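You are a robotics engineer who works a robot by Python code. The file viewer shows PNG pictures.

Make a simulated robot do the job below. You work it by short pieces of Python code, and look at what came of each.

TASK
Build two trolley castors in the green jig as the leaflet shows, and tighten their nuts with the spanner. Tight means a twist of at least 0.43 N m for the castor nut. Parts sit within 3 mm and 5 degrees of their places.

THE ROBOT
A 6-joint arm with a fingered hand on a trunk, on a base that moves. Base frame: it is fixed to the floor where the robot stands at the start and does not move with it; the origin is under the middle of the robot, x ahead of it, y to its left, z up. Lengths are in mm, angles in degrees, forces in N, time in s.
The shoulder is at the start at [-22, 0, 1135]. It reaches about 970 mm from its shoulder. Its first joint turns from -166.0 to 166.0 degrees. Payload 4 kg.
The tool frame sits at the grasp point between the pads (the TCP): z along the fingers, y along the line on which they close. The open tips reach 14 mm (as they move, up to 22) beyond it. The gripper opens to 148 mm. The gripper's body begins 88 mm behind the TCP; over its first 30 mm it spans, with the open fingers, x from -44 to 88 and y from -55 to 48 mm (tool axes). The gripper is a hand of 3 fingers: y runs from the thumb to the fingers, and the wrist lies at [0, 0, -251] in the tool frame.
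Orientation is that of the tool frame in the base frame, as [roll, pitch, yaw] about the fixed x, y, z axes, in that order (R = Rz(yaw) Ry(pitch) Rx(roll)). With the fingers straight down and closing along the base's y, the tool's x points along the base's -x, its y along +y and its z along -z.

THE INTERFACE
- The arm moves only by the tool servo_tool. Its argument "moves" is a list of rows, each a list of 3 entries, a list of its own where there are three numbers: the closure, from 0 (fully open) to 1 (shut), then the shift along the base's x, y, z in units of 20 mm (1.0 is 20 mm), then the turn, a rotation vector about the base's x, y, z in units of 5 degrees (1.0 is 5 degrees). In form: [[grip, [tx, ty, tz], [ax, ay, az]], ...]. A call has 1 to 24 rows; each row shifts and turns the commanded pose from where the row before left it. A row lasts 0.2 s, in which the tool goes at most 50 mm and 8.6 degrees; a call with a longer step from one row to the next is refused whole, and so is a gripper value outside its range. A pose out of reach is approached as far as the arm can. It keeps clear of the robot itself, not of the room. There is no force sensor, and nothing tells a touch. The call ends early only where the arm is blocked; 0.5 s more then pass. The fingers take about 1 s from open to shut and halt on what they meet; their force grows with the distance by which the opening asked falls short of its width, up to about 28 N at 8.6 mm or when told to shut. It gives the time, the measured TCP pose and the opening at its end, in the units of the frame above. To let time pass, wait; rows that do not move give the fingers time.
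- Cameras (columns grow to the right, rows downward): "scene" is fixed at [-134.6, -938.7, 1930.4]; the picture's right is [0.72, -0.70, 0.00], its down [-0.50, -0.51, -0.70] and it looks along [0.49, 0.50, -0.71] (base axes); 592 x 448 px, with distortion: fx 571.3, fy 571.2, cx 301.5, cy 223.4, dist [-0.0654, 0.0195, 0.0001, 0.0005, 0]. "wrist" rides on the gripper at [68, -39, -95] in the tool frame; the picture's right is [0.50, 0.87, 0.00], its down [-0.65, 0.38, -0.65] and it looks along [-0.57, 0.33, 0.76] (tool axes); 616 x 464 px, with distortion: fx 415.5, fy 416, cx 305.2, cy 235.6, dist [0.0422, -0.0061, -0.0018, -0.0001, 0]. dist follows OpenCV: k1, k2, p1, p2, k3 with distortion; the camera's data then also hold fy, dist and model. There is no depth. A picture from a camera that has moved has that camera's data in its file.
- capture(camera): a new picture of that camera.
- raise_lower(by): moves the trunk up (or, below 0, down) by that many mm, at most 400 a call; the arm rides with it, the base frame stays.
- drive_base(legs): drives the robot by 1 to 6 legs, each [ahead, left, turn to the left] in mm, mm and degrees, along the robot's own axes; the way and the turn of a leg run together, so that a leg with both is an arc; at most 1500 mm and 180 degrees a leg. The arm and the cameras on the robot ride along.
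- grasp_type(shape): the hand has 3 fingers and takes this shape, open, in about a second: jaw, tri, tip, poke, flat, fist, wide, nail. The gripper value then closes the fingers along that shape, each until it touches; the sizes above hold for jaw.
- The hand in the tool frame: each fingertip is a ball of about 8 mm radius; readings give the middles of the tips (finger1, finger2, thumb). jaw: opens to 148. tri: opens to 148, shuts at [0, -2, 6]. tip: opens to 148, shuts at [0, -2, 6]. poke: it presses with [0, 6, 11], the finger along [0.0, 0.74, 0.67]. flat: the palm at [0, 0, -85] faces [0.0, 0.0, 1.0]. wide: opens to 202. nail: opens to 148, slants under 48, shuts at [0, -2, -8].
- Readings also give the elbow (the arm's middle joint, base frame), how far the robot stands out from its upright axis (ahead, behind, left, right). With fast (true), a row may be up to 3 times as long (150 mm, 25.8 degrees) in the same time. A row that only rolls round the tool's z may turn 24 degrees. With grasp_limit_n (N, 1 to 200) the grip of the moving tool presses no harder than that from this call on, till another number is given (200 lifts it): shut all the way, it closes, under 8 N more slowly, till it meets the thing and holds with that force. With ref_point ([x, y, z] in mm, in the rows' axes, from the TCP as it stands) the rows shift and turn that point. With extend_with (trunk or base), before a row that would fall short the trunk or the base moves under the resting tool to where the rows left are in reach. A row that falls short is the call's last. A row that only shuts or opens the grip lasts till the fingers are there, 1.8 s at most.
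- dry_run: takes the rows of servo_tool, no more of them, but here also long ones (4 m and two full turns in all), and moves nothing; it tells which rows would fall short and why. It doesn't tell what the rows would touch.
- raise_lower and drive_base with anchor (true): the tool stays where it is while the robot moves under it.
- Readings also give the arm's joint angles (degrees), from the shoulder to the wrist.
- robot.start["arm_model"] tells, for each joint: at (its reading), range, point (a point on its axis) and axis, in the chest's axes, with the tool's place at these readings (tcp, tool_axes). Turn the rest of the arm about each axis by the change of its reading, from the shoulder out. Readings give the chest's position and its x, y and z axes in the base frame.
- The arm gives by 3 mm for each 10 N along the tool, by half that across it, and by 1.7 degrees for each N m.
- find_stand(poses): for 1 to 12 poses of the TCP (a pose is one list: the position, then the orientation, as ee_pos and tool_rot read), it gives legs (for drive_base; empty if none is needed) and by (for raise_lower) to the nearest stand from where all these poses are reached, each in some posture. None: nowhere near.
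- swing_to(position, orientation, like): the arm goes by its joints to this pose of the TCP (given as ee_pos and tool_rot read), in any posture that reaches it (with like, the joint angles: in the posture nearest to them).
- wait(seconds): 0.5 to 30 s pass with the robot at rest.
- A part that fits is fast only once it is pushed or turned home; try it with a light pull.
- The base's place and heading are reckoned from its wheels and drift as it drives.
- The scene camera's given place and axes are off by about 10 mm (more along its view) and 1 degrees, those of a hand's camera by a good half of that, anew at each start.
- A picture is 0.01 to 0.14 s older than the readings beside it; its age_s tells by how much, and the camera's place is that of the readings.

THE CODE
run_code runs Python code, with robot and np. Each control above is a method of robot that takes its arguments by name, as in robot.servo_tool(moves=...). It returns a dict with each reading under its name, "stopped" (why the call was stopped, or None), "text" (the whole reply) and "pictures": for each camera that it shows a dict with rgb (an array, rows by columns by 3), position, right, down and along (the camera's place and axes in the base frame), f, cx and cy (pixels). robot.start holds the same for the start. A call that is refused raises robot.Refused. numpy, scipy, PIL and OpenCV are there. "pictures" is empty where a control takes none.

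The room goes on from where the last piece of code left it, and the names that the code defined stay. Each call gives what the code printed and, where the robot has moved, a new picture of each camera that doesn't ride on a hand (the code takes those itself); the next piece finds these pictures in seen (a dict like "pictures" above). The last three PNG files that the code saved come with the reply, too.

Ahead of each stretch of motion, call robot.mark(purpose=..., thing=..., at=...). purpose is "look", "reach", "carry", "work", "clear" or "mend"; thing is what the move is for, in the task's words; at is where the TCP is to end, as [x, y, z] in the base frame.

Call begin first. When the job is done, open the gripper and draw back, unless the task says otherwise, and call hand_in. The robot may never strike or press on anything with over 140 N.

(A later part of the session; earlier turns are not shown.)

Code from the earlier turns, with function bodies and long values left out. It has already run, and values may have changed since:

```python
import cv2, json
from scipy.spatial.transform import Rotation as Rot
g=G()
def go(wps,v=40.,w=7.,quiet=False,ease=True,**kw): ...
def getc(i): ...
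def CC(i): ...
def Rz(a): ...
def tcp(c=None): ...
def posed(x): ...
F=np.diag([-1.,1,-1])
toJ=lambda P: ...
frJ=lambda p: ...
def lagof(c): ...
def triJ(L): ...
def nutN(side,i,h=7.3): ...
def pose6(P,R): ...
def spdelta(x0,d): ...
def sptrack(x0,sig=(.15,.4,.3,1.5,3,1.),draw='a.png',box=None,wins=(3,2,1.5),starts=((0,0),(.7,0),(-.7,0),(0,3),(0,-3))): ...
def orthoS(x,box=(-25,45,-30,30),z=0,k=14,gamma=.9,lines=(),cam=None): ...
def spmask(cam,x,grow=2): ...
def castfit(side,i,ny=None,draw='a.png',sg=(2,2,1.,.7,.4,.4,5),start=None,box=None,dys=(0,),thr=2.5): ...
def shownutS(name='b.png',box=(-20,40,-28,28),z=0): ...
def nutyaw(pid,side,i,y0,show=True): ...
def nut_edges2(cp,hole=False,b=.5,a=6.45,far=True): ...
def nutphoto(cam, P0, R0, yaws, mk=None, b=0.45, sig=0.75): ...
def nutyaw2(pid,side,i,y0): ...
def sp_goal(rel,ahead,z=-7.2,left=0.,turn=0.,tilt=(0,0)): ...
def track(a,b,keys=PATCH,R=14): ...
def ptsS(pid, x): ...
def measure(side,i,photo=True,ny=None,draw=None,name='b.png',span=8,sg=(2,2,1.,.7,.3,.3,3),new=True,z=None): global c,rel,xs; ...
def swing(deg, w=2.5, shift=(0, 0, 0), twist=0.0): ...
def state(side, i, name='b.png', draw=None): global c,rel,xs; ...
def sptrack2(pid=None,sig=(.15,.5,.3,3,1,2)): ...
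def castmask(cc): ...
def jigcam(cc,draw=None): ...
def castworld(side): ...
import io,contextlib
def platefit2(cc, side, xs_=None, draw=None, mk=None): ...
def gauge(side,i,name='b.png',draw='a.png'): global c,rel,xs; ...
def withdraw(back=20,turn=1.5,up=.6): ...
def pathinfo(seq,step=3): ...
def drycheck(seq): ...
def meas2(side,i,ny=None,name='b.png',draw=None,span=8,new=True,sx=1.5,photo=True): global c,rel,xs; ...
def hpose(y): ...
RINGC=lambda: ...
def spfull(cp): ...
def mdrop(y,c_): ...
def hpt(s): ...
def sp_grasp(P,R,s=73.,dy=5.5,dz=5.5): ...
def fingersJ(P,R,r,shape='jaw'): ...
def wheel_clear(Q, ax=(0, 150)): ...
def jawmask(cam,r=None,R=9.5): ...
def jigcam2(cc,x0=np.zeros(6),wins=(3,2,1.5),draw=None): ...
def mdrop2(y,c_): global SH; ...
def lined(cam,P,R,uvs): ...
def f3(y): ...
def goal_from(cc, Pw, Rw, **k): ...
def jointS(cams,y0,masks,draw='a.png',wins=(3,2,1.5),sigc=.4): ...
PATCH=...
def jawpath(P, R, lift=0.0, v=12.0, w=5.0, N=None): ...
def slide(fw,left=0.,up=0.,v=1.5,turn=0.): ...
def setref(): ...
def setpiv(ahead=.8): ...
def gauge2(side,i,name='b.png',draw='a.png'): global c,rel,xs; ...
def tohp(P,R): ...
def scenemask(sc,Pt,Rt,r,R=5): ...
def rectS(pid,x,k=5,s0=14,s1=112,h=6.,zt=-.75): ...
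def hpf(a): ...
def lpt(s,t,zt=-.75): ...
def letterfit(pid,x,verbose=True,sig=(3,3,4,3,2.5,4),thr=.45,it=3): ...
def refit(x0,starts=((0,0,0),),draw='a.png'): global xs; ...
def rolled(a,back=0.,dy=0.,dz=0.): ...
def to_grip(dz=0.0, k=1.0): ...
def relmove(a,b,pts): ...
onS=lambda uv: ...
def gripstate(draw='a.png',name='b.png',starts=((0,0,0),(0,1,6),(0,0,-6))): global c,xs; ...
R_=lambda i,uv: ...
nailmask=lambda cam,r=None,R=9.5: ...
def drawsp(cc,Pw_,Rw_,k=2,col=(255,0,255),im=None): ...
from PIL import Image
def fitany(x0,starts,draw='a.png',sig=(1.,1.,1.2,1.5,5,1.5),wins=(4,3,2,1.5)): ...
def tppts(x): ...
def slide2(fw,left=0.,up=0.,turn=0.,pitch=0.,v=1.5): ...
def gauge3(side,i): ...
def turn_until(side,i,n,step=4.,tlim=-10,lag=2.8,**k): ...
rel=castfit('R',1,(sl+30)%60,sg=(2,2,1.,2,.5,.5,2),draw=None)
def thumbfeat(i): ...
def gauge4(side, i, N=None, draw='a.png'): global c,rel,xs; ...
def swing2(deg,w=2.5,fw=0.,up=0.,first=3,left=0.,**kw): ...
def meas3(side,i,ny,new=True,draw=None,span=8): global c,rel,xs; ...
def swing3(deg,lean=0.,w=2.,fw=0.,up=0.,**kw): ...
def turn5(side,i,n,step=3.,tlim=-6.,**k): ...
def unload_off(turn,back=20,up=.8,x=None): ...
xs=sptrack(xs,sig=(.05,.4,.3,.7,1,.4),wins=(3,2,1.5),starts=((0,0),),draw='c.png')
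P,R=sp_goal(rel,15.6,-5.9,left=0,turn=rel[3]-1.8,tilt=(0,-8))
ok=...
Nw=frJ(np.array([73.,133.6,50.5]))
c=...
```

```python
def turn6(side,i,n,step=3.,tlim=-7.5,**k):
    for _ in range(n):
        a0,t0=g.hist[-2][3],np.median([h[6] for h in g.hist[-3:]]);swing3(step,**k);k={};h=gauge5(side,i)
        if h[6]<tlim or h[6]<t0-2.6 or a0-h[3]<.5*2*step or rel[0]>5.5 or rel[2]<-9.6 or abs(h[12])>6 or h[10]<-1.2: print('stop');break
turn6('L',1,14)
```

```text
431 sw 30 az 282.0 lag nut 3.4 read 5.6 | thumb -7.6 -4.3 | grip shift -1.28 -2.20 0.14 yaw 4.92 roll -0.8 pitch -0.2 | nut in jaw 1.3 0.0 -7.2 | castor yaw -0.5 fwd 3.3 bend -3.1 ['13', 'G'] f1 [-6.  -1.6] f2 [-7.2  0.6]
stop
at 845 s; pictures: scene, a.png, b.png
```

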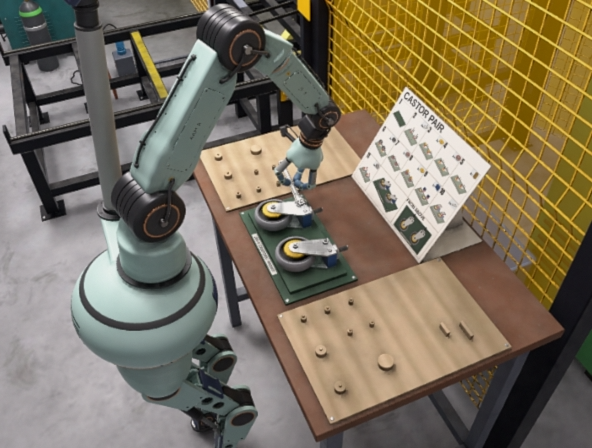

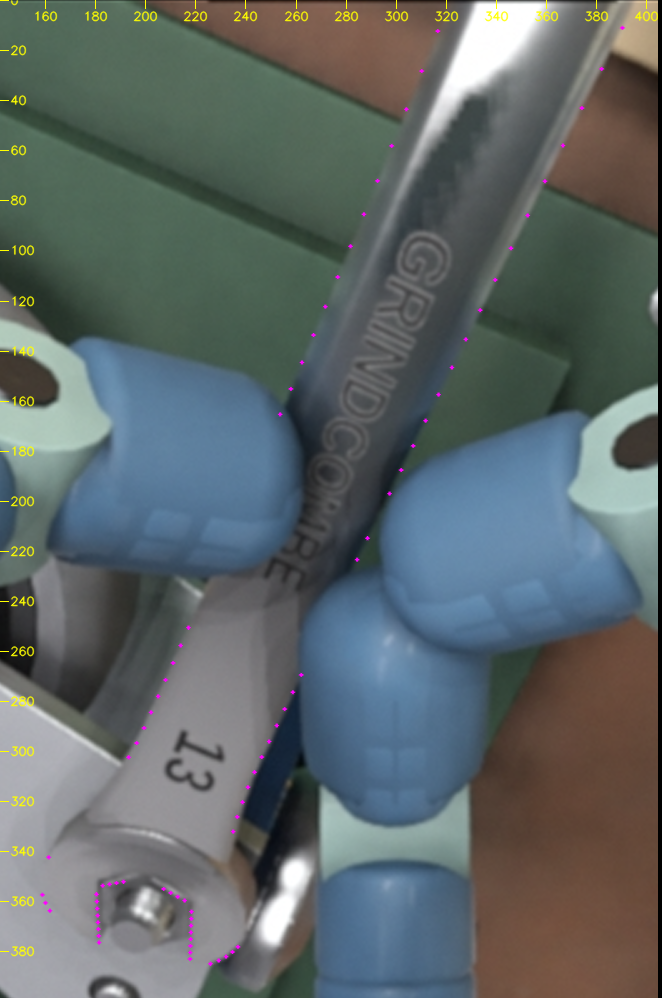

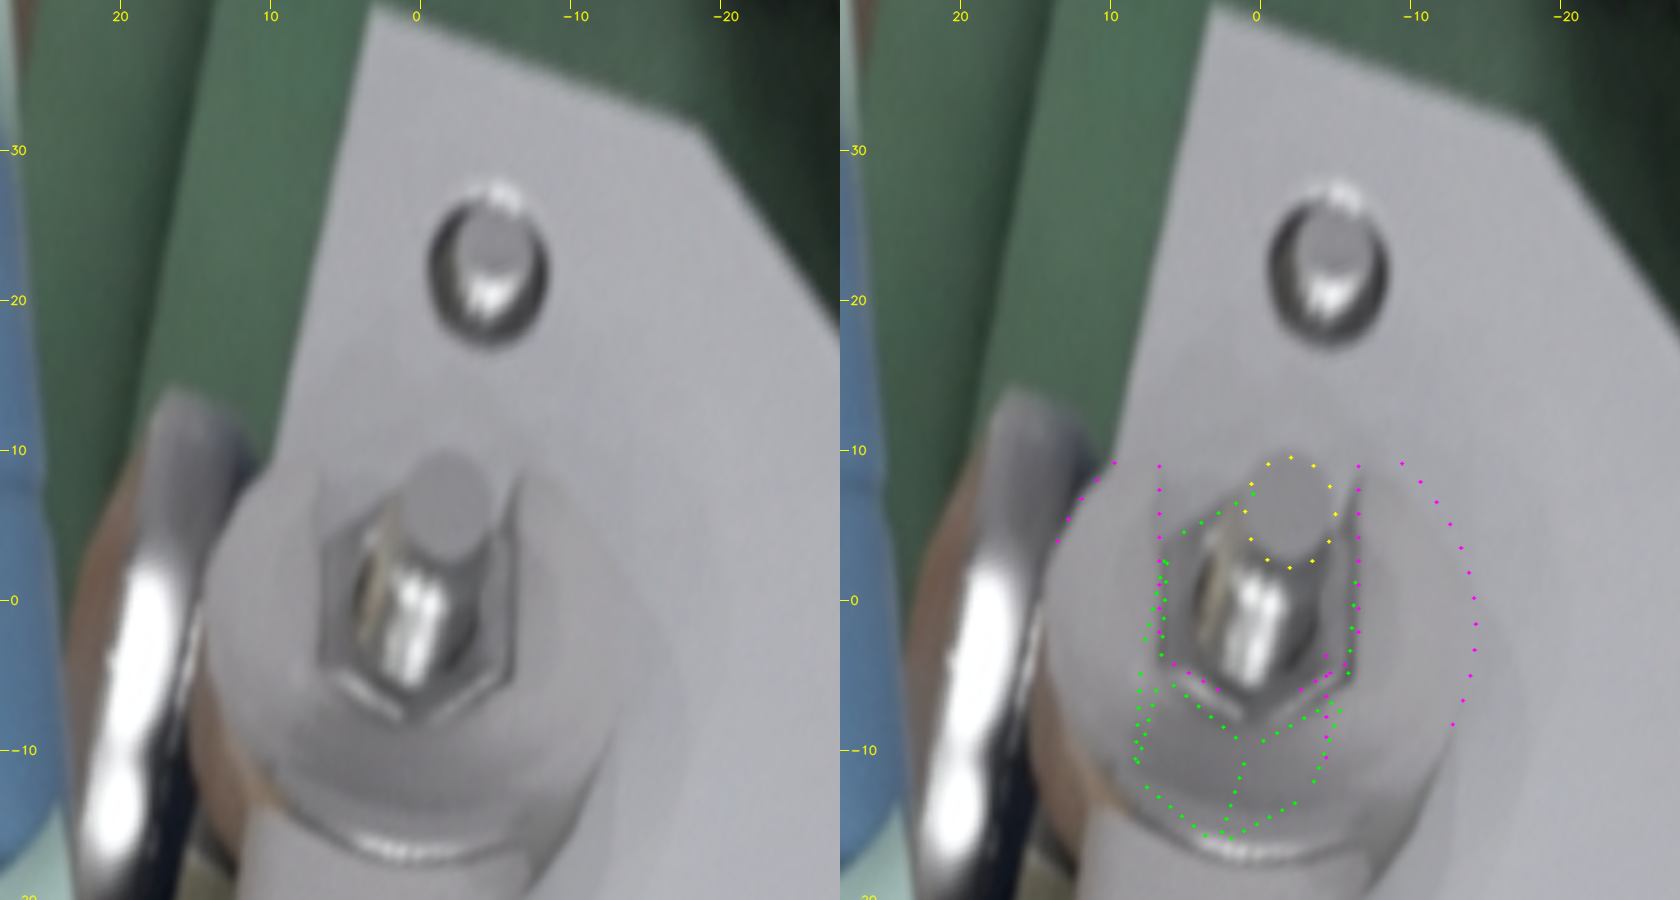

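```python
def plateang(pid_list):
    out=[]
    for i in pid_list: pass
swing3(2.5,lean=1.5)
gauge5('L',1);print(g.last['fingertips'],g.last['width'])
```

```text
432 sw 32 az 281.2 lag nut 3.8 read 5.2 | thumb -14.5 -8.0 | grip shift -0.97 -4.20 -0.37 yaw 6.60 roll -3.1 pitch -0.1 | nut in jaw 0.2 0.7 -5.5 | castor yaw -0.4 fwd 4.5 bend -2.9 ['13'] f1 [-5.9 -1.6] f2 [-7.2  0.5]
[[6.7, 3.0, -10.3], [-6.5, 3.3, -11.2], [-0.5, -22.1, -3.6]] 8.6
at 848 s; pictures: scene, a.png, b.png
```

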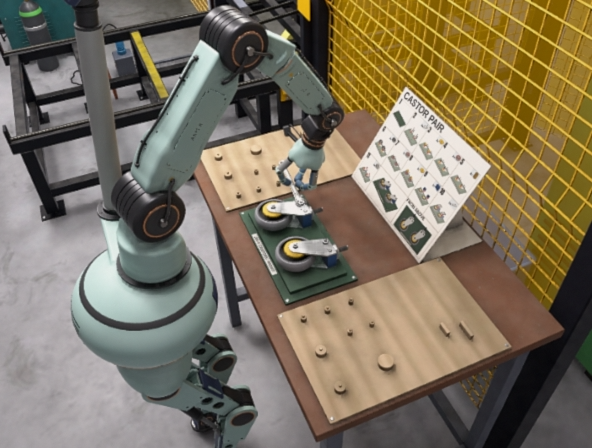

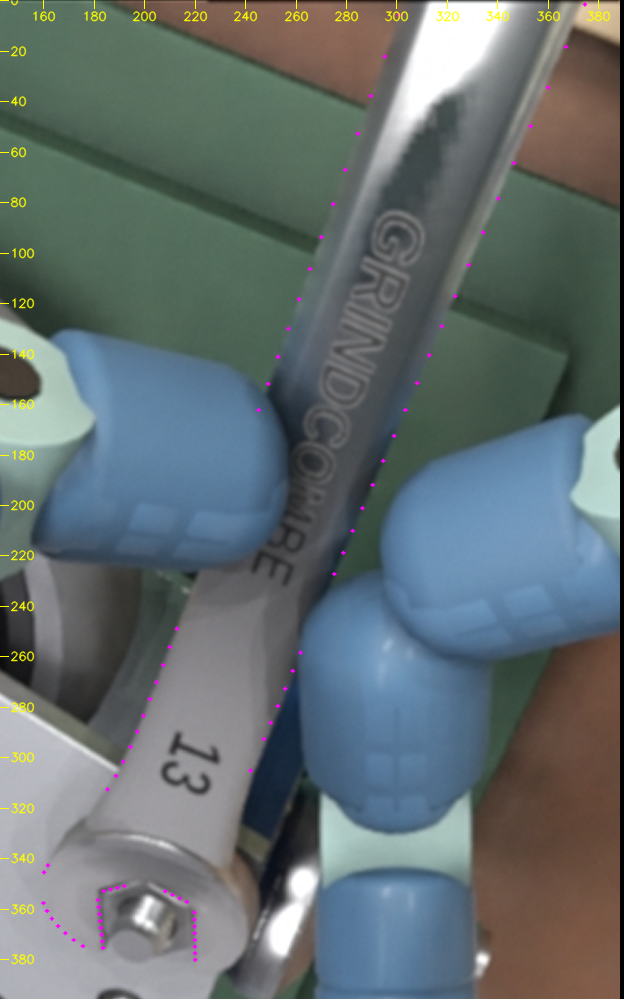

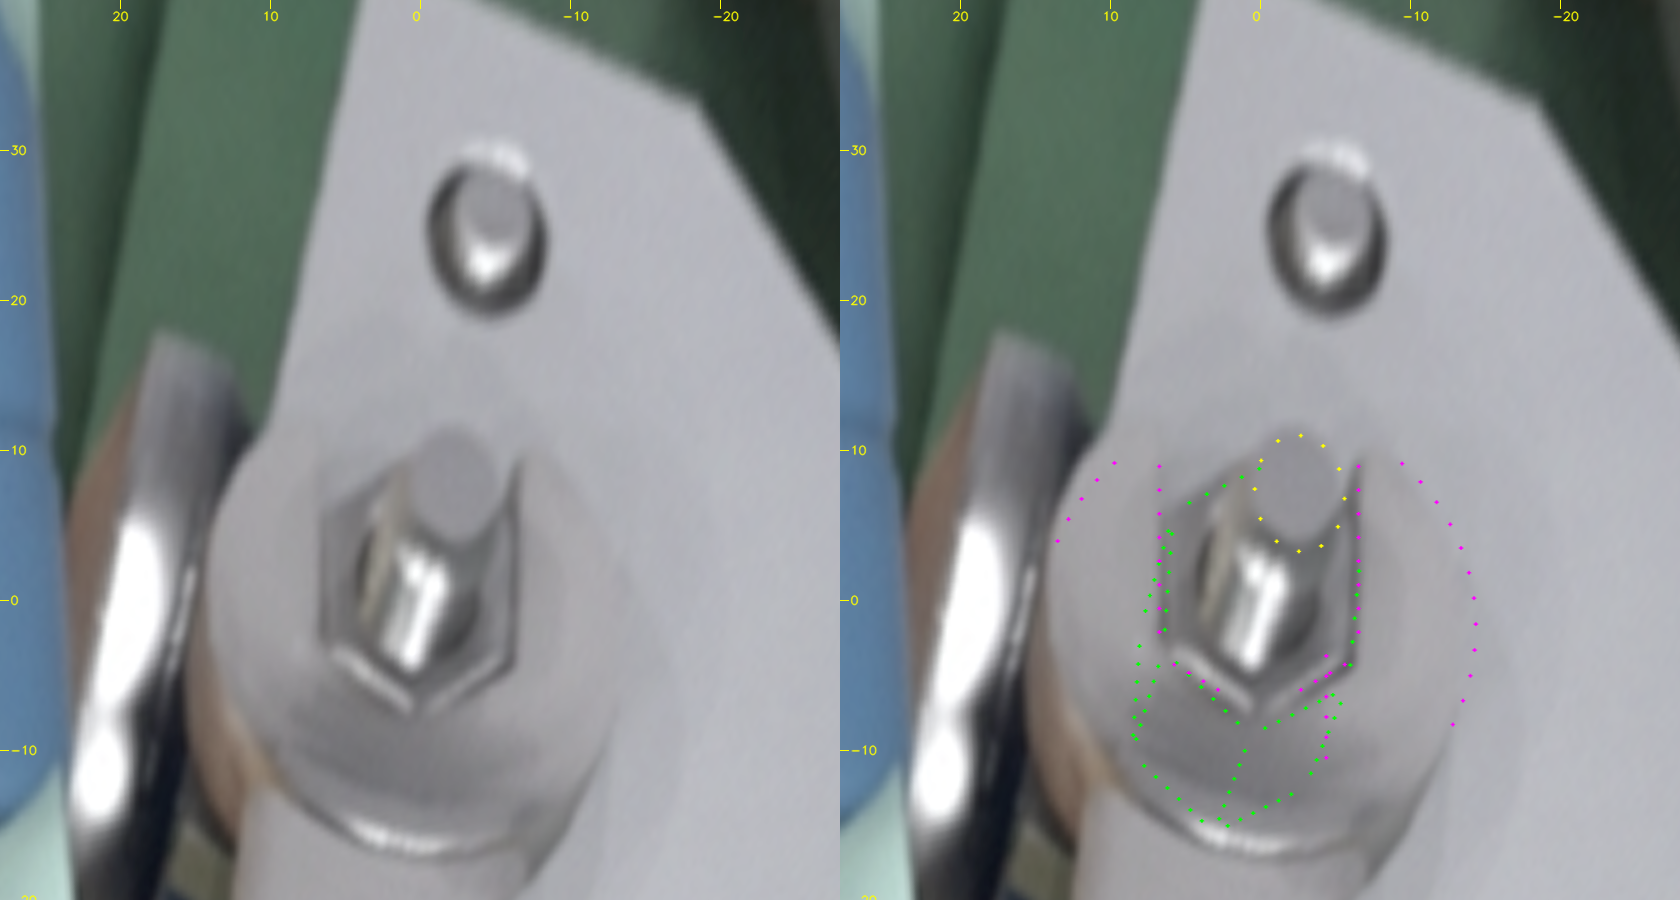

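```python
for i in range(236,296):
    cc=getc(i);J=toJ(cc['cmdP']);print(i,J.round(),'j7 %.0f'%cc['q'][6],'r %.1f'%np.hypot(*cc['tips'][2][:2]),end=' | ' if i%3 else '\n')
```

```text
236 [ 71. 134.  54.] j7 133 r 13.1 | 237 [ 71. 134.  54.] j7 133 r 18.9
238 [ 71. 133.  56.] j7 165 r 18.9 | 239 [ 70. 133.  55.] j7 165 r 18.9 | 240 [ 71. 133.  56.] j7 164 r 18.3
241 [ 71. 133.  55.] j7 -2 r 12.2 | 242 [ 71. 133.  55.] j7 38 r 12.2 | 243 [ 71. 133.  55.] j7 80 r 12.2
244 [ 71. 133.  55.] j7 122 r 12.2 | 245 [ 71. 133.  55.] j7 164 r 12.2 | 246 [ 71. 133.  55.] j7 164 r 19.4
247 [ 71. 133.  54.] j7 24 r 12.0 | 248 [ 71. 133.  54.] j7 64 r 11.8 | 249 [ 71. 133.  54.] j7 83 r 13.1
250 [ 71. 133.  54.] j7 83 r 20.0 | 251 [215. 403.  10.] j7 -7 r 21.0 | 252 [216. 402.  -8.] j7 -7 r 21.0
253 [216. 402.  12.] j7 -7 r 13.1 | 254 [ -2. 148.  75.] j7 -166 r 13.1 | 255 [ -2. 149.  72.] j7 -166 r 13.1
256 [ -1. 149.  63.] j7 -165 r 13.1 | 257 [ -1. 149.  61.] j7 164 r 19.6 | 258 [ -1. 149.  55.] j7 164 r 18.6
259 [ -1. 149.  55.] j7 165 r 19.1 | 260 [ -1. 149.  55.] j7 166 r 20.5 | 261 [ -1. 149.  55.] j7 164 r 19.3
262 [ -1. 149.  54.] j7 -85 r 12.1 | 263 [ -1. 149.  54.] j7 -43 r 12.1 | 264 [ -1. 149.  54.] j7 -43 r 20.1
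265 [ 107. -163.   10.] j7 -82 r 21.3 | 266 [ 107. -162.   -8.] j7 -82 r 21.3 | 267 [ 107. -162.   12.] j7 -82 r 12.2
268 [ 70. -18.  75.] j7 -164 r 13.3 | 269 [ 70. -17.  71.] j7 -163 r 12.4 | 270 [ 70. -16.  62.] j7 -163 r 12.4
271 [ 70. -16.  60.] j7 165 r 18.6 | 272 [ 71. -16.  55.] j7 165 r 18.8 | 273 [ 70. -16.  53.] j7 165 r 18.1
274 [ 70. -16.  55.] j7 165 r 18.8 | 275 [ 70. -16.  54.] j7 -4 r 11.8 | 276 [ 70. -16.  54.] j7 37 r 11.8
277 [ 70. -16.  54.] j7 80 r 11.8 | 278 [ 70. -16.  54.] j7 120 r 11.8 | 279 [ 70. -16.  54.] j7 166 r 13.5
280 [ 70. -16.  54.] j7 167 r 18.5 | 281 [ 154. -371.   10.] j7 -52 r 20.9 | 282 [ 154. -372.   -8.] j7 -52 r 20.9
283 [ 154. -372.   12.] j7 -52 r 11.7 | 284 [-1. -1. 75.] j7 -164 r 11.0 | 285 [-2.  0. 71.] j7 -164 r 11.0
286 [-1.  0. 62.] j7 -164 r 11.0 | 287 [-1. -0. 60.] j7 164 r 18.8 | 288 [-1. -0. 58.] j7 165 r 18.6
289 [-1. -0. 58.] j7 165 r 17.5 | 290 [-1. -0. 57.] j7 164 r 18.9 | 291 [-1. -0. 56.] j7 165 r 19.3
292 [-1. -0. 55.] j7 60 r 12.0 | 293 [-1. -0. 55.] j7 95 r 12.6 | 294 [-1. -0. 55.] j7 95 r 21.2
295 [218. 128.  10.] j7 5 r 28.2 |
at 848 s; pictures: none, as the robot has not moved
```

```python
rows=[(244,245,247,248,249),(253,262,263,263,264),(276,277,278,279,280),(283,292,293,293,294)]
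out=[]
for r_i in rows:
    ims=[]
    for i in r_i:
        im=CC(i)['rgb'][165:265,255:355].astype(np.float32);im=(255*(im/255)**.6).astype(np.uint8);im=cv2.resize(im,None,fx=3.4,fy=3.4,interpolation=cv2.INTER_CUBIC)
        try: a=lagof(CC(i))[0]
        except Exception: a=np.nan
        cv2.putText(im,'%d lag %.0f'%(i,a),(5,20),0,.7,(255,255,0),2);ims.append(im)
    out.append(np.hstack(ims))
Image.fromarray(np.vstack(out)).save('a.png')
```

```text
at 848 s; pictures: a.png
```

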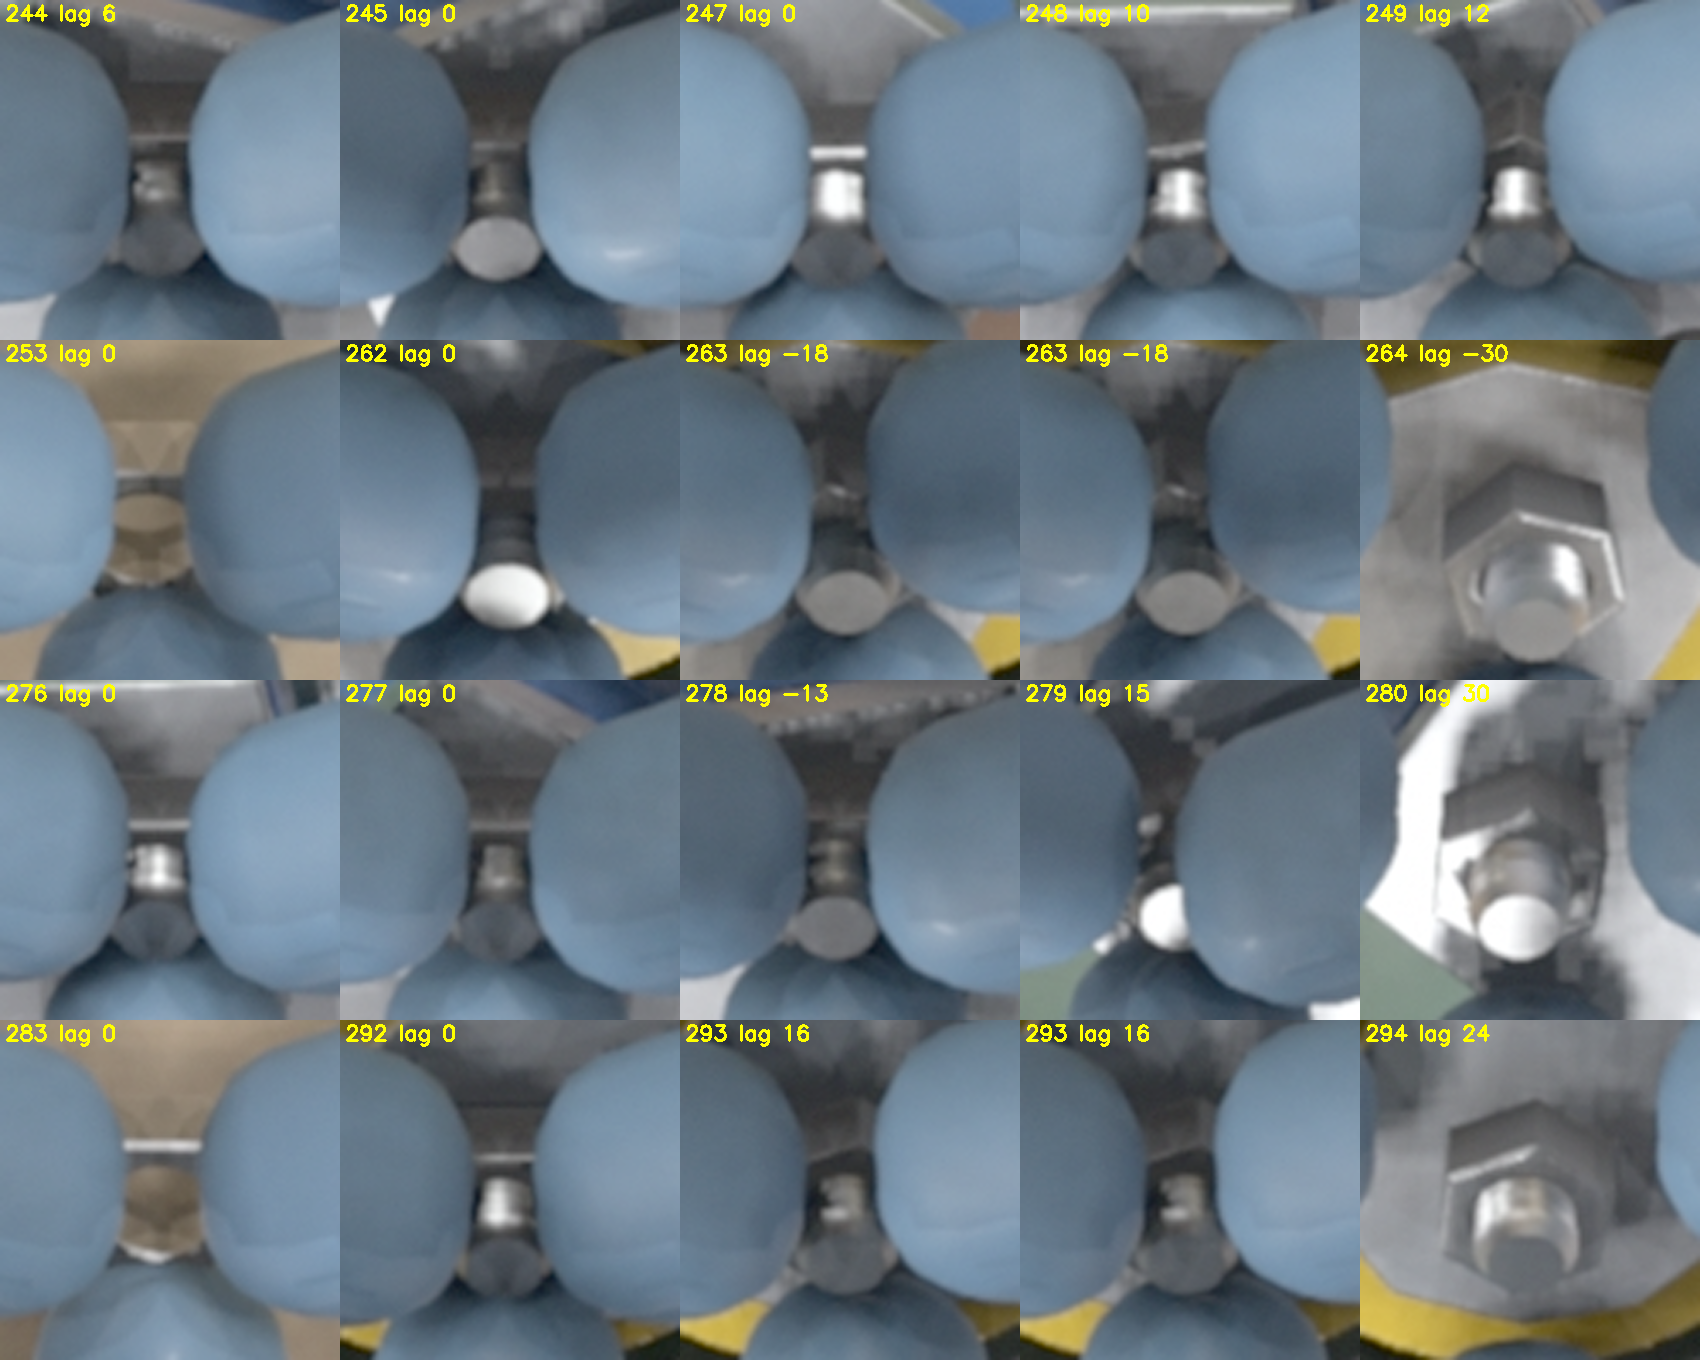

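```python
i0=c['id'];q=robot.wait(seconds=4);g.last=q
gauge5('L',1);print(q['fingertips'],q['width'])
Pk=dict(PATCH);PATCH.update({'13':(217,303,13,15),'G':(303,97,10,11),'MBE':(250,222,8,11),'thumbpin':(142,147,22,16),'slot':(202,362,14,14)})
track(i0,c['id']);PATCH.update(Pk)
```

```text
433 sw 32 az 281.1 lag nut 3.0 read 4.2 | thumb -14.1 -7.6 | grip shift -1.99 -4.12 -0.45 yaw 6.47 roll -2.0 pitch -0.7 | nut in jaw 0.2 -0.1 -6.0 | castor yaw 0.2 fwd 5.1 bend -2.8 ['13', 'G'] f1 [-6.  -1.6] f2 [-7.3  0.6]
[[6.7, 3.0, -10.3], [-6.5, 3.3, -11.2], [-0.5, -22.1, -3.6]] 8.6
432 -> 433 13(0.18 0.16|0.98) MBE(0.72 0.30|0.93) G(1.33 0.78|0.90) slot(-0.09 0.05|0.99) thumbpin(0.42 0.15|0.97) f1pin(-0.01 -0.01|1.00) f2(-0.01 0.01|1.00)
at 854 s; pictures: scene, a.png, b.png
```

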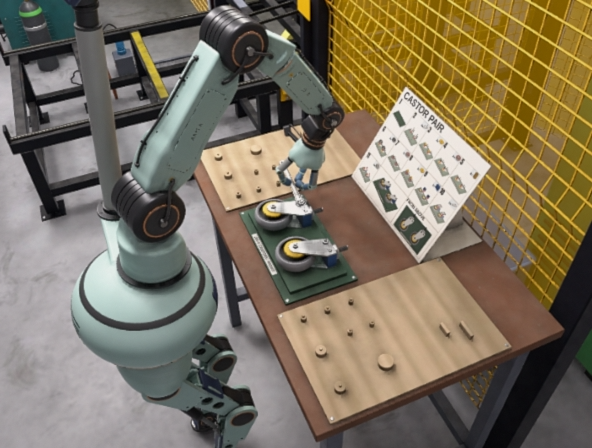

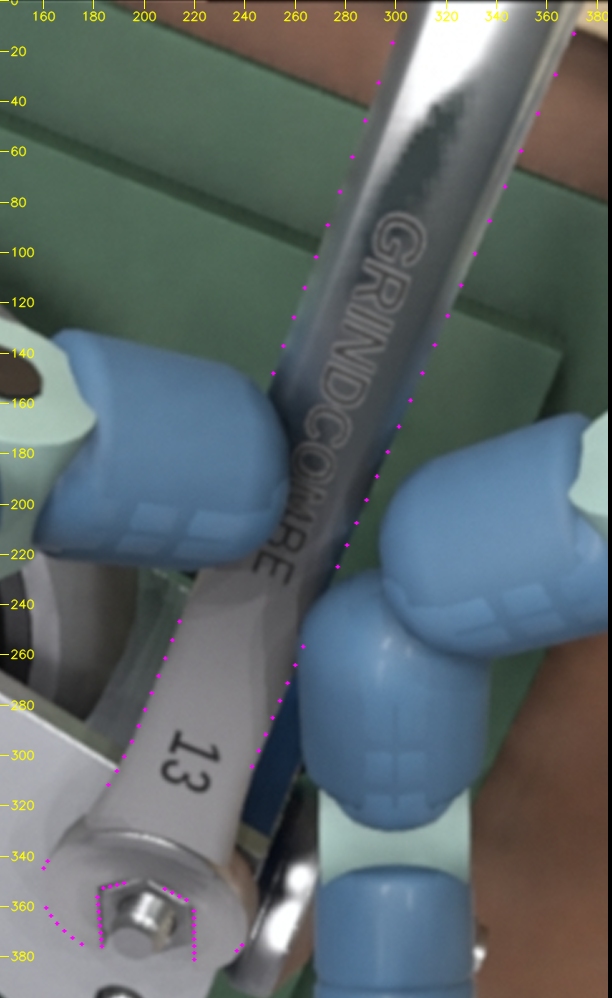

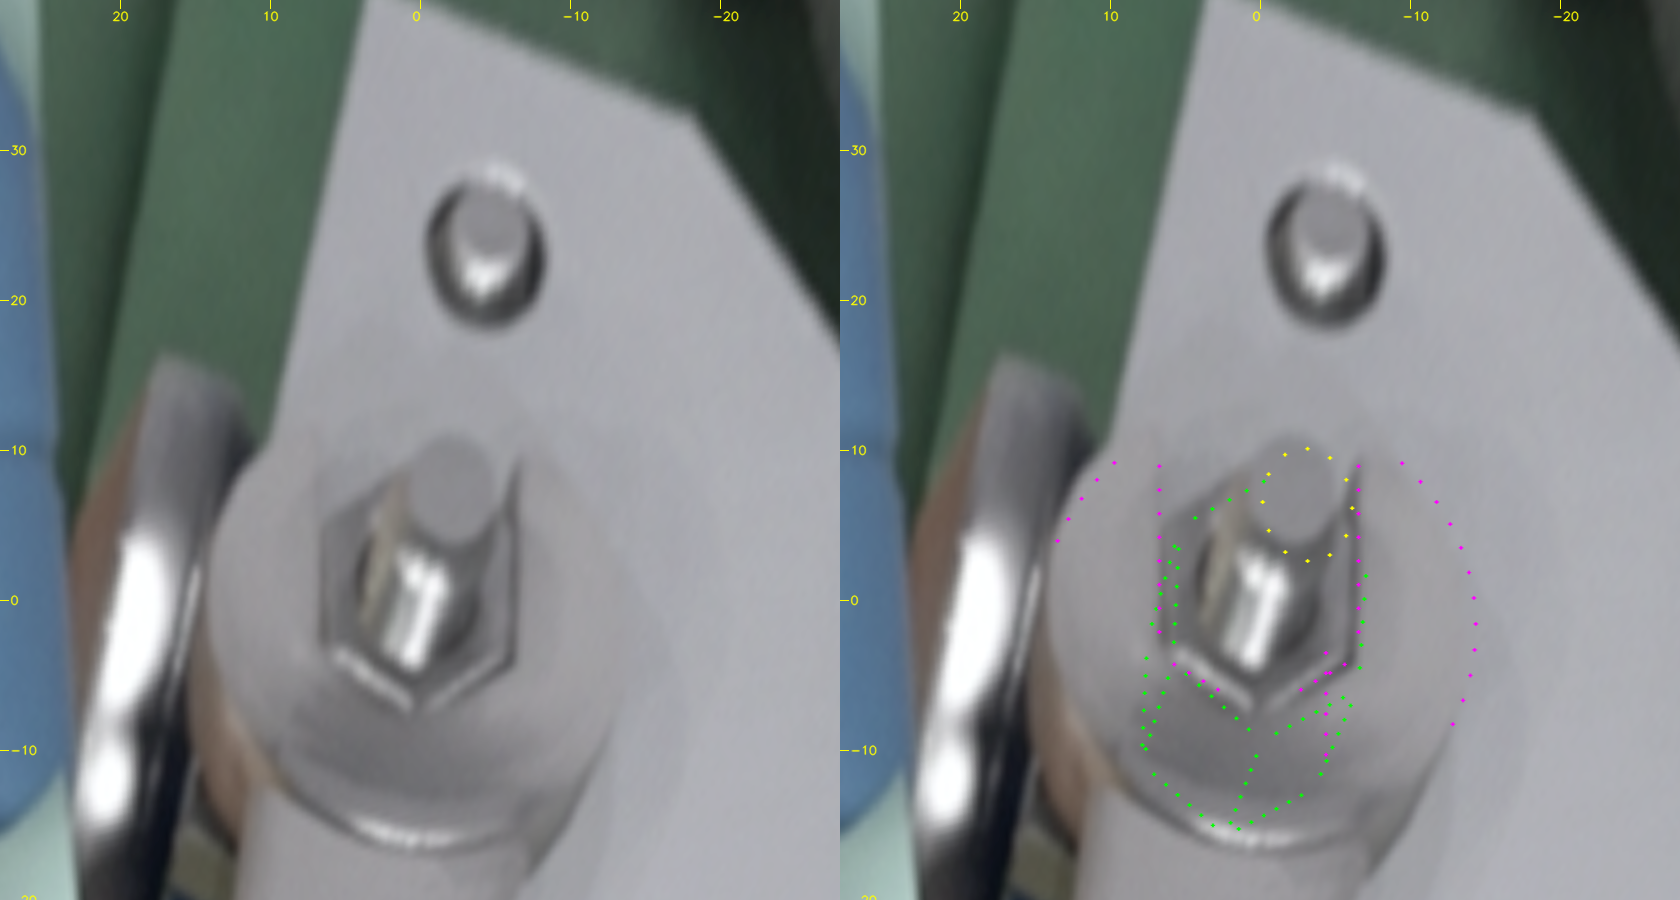

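```python
for i in range(420,434):
    cc=getc(i);Rc_=cc['cmdR']@F;az=np.arctan2(Rc_[1,0],Rc_[0,0]);l=np.array([-np.sin(az),np.cos(az),0]);f_=np.array([np.cos(az),np.sin(az),0]);e=.5*(cc['P']+tcp(cc)[0])-cc['cmdP']
    print(i,'read lag %.1f fwd %.1f up %.1f'%(-e@l,e@f_,e[2]),np.degrees(Rot.from_matrix(cc['R']@cc['cmdR'].T).as_rotvec()).round(1))
c=jigcam2(c,wins=(6,4,3,2,1.5),draw='c.png')
castfit('L',1,51.,sg=(2,2,1.5,1.5,.5,.5,2),draw='a.png');print(castworld('L'))
Image.fromarray(cv2.resize(c['rgb'],None,fx=2,fy=2,interpolation=cv2.INTER_CUBIC)).save('b.png')
```

```text
420 read lag 1.7 fwd -0.8 up -2.6 [ 0.2  0.1 -0.2]
421 read lag 1.7 fwd -0.8 up -2.6 [ 0.2  0.1 -0.2]
422 read lag 1.4 fwd -0.0 up -1.1 [-0.3 -0.1 -0.4]
423 read lag 2.0 fwd 0.2 up -2.8 [-0.2  0.4 -0.2]
424 read lag 2.9 fwd 0.1 up -2.5 [-0.3  0.  -0.2]
425 read lag 4.1 fwd -0.0 up -1.2 [-0.1 -0.  -0.2]
426 read lag 3.5 fwd 0.3 up -1.5 [-0.3  0.2 -0.3]
427 read lag 4.2 fwd 0.5 up -2.0 [0.  0.3 0.2]
428 read lag 4.5 fwd 0.9 up -1.8 [-0.   0.1 -0.2]
429 read lag 3.3 fwd 0.8 up -1.2 [-0.2  0.5 -0.1]
430 read lag 4.6 fwd 1.3 up -1.5 [-0.2  0.2 -0.3]
431 read lag 5.6 fwd -0.1 up -1.7 [ 0.   0.2 -0.1]
432 read lag 5.2 fwd 1.9 up -2.1 [-0.1  0.3  0.1]
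433 read lag 4.2 fwd 1.6 up -1.9 [-0.1  0.4 -0. ]
efit n 38 med 0.12 in 0.76 x [-0.28  0.33  1.68 -0.02  0.05 -0.06] sd [0.61 0.64 0.49 0.2  0.19 0.06]
castor shift [ 1.85 -1.58 -0.03] yaw/tilts [-2.19 -1.5   2.48] nut world yaw 48.2 sd [0.06 0.15 0.13 1.95]
stud foot in jaw frame: ahead 5.81 left 0.09 z -9.60 | nut turned -2.1 | tilts [ 3.15 -8.81]
(array([ 73.64, 133.01,  50.47]), array([[ 1.  ,  0.03,  0.04],
       [-0.03,  1.  ,  0.03],
       [-0.04, -0.03,  1.  ]]))
at 854 s; pictures: c.png, a.png, b.png
```

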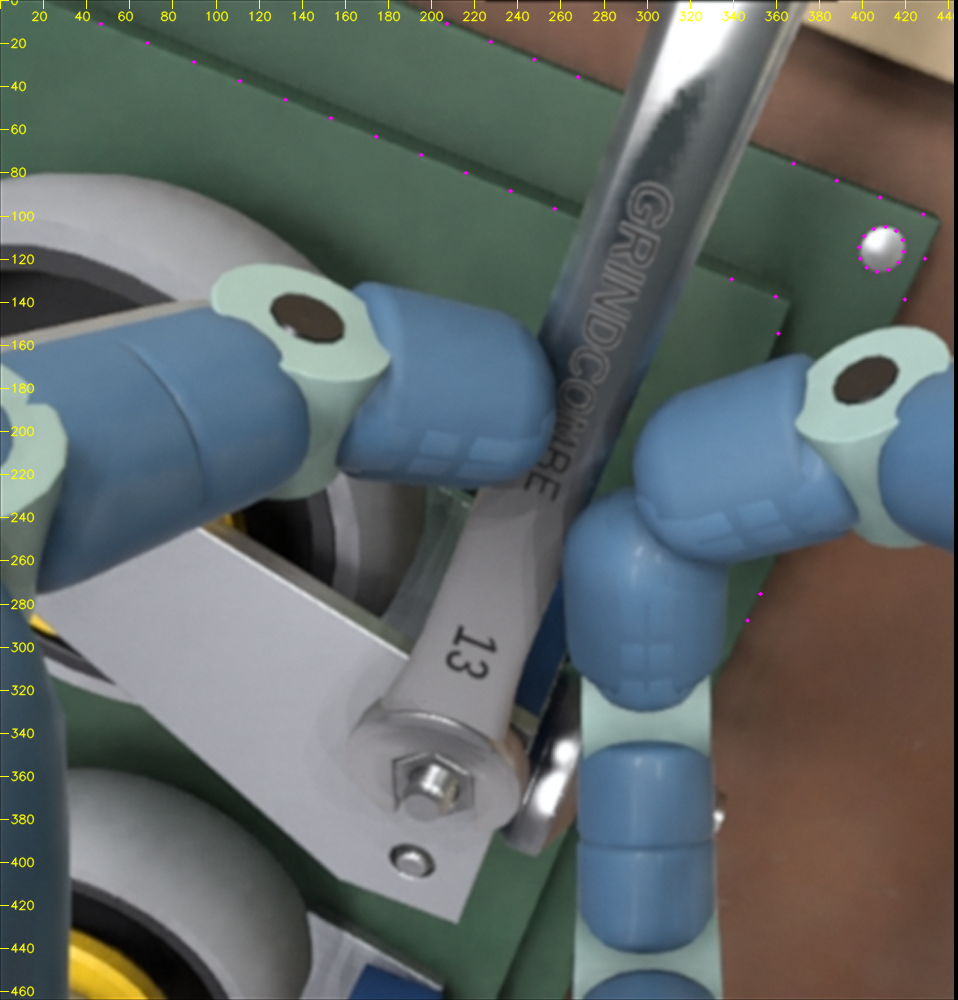

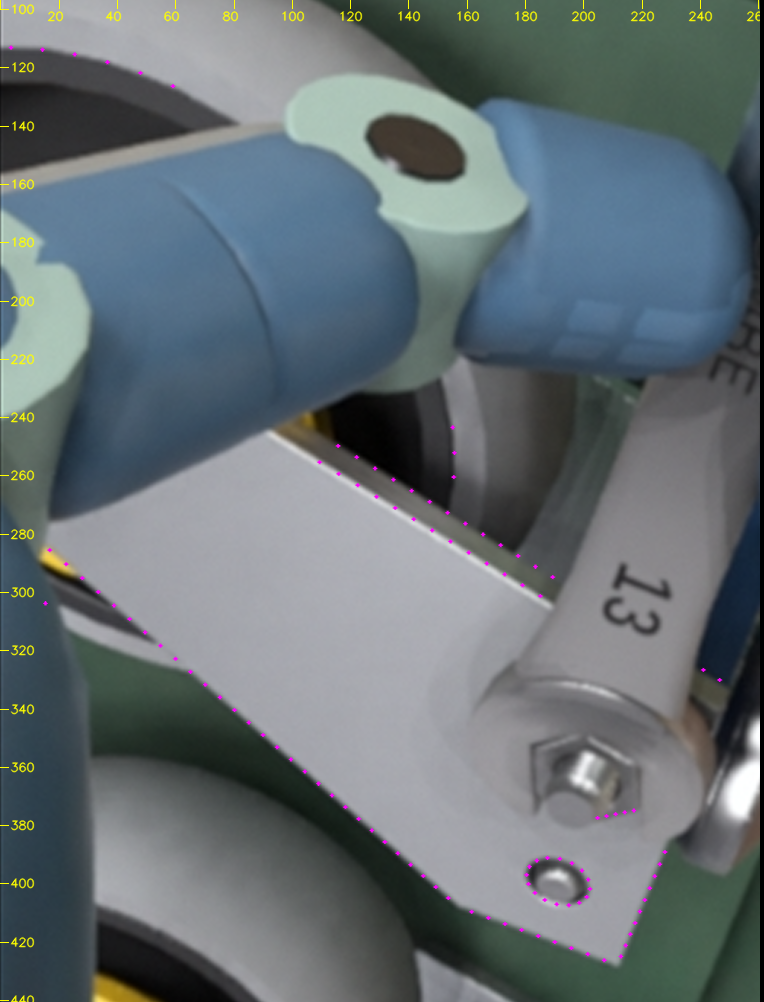

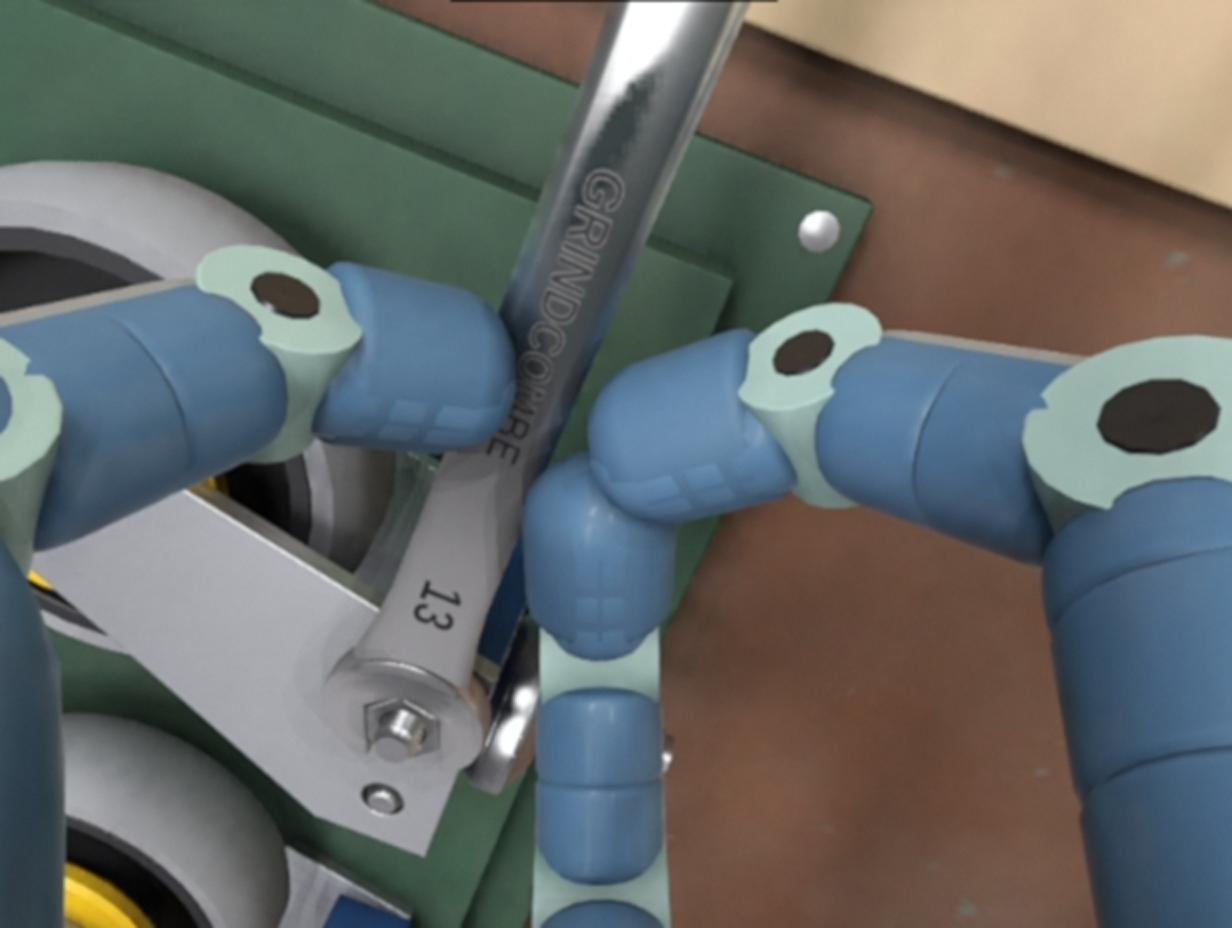

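```python
import inspect
robot.mark(purpose='clear',thing='spanner off the left rear nut',at=[float(v) for v in g.piv+Rz(5.5)@(g.P-g.piv)])
r=swing3(-5.5,up=-1.0)
gauge5('L',1)
```

```text
434 sw 27 az 282.4 lag nut 0.7 read 2.1 | thumb -2.4 -1.5 | grip shift -0.96 -0.63 0.29 yaw 2.71 roll -0.3 pitch -0.1 | nut in jaw -0.1 -0.5 -6.8 | castor yaw 0.6 fwd 3.7 bend -3.3 ['13', 'G'] f1 [-4.4  0.3] f2 [-6.6  0.9]
at 855 s; pictures: scene, a.png, b.png
```

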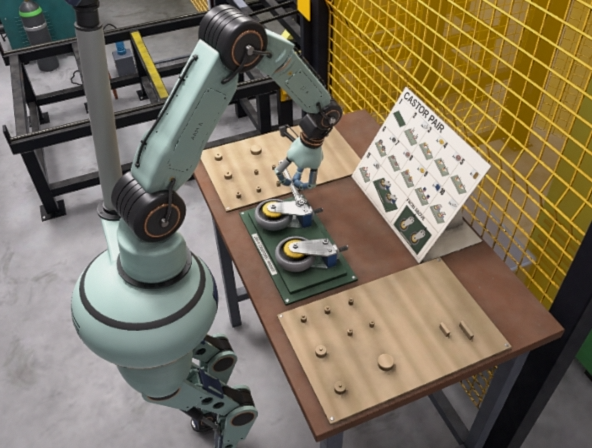

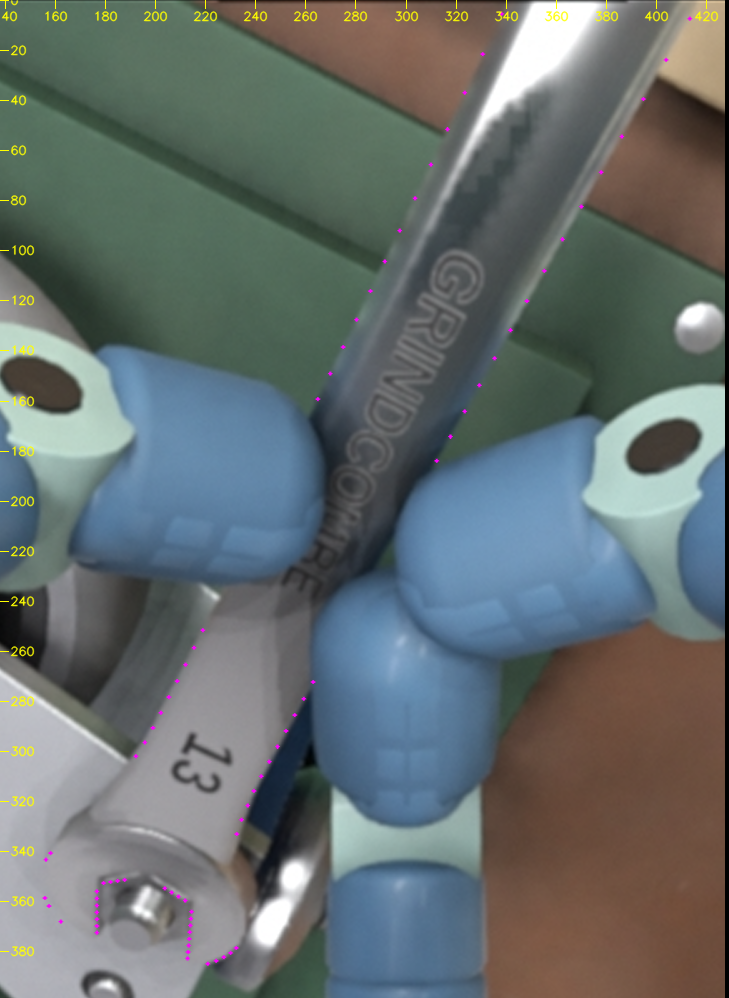

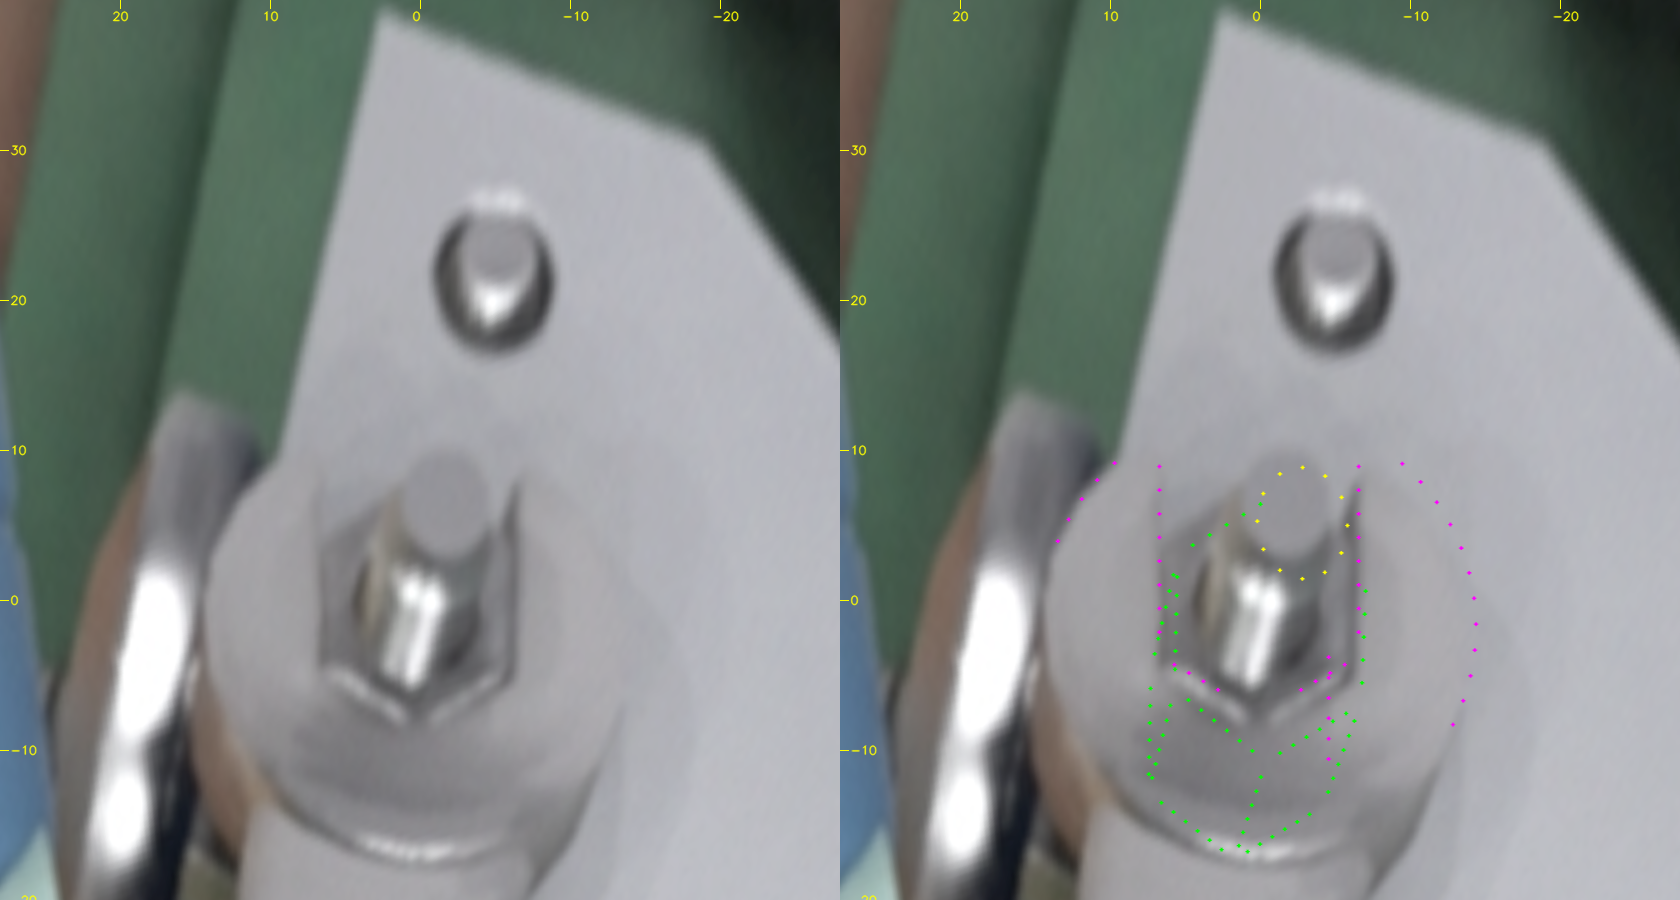

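```python
ims=[]
for k in (417,420,433,434):
    cc=getc(k); im=cc['rgb'] if isinstance(cc,dict) else cc.rgb
    ims.append(np.array(Image.fromarray(im[120:350,160:420]).resize((780,690),Image.BICUBIC)))
Image.fromarray(np.vstack([np.hstack(ims[:2]),np.hstack(ims[2:])])).save('a.png')
Ps,Rs=posed(xs);print(xs,Ps+Rs@hpt(72));Ps,Rs=posed(g.ref[1]);print(Ps+Rs@hpt(72)); print(g.last.get('opening'), {k:v for k,v in g.last.items() if k not in('text','pictures')})
```

```text
[69.96 -1.99  6.89 20.67  9.26 -0.47] [-2.74 -9.69  2.07]
[-1.8  -9.03  1.89]
None {'stopped': None, 'time': 855.4, 'ee_pos': [647.4, -79.2, 929.8], 'tool_rot': [-163.9, -6.1, 60.2], 'width': 8.2, 'shape': 'nail', 'fingertips': [[5.3, 3.8, -10.3], [-6.3, 2.9, -10.9], [0.2, -19.4, -4.7]], 'joint angles': [-15.7, 26.5, 0.0, 111.1, 13.4, 48.8, 13.4], 'elbow': [462.9, -121.0, 1428.5], "joints allow a turn about the tool's z of": [160.0, -180.0], 'trunk travel left (down, up)': [-284.0, 33.0], 'robot x, y, heading': [244.0, -94.3, -21.5], 'stands out': [481.0, 271.0, 359.0, 260.0], 'chest position': [200.3, -77.2, 1139.4], 'chest axes': [[0.9248, -0.3604, -0.1221], [0.3632, 0.9317, 0.0001], [0.1137, -0.0444, 0.9925]]}
at 855 s; pictures: a.png
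```

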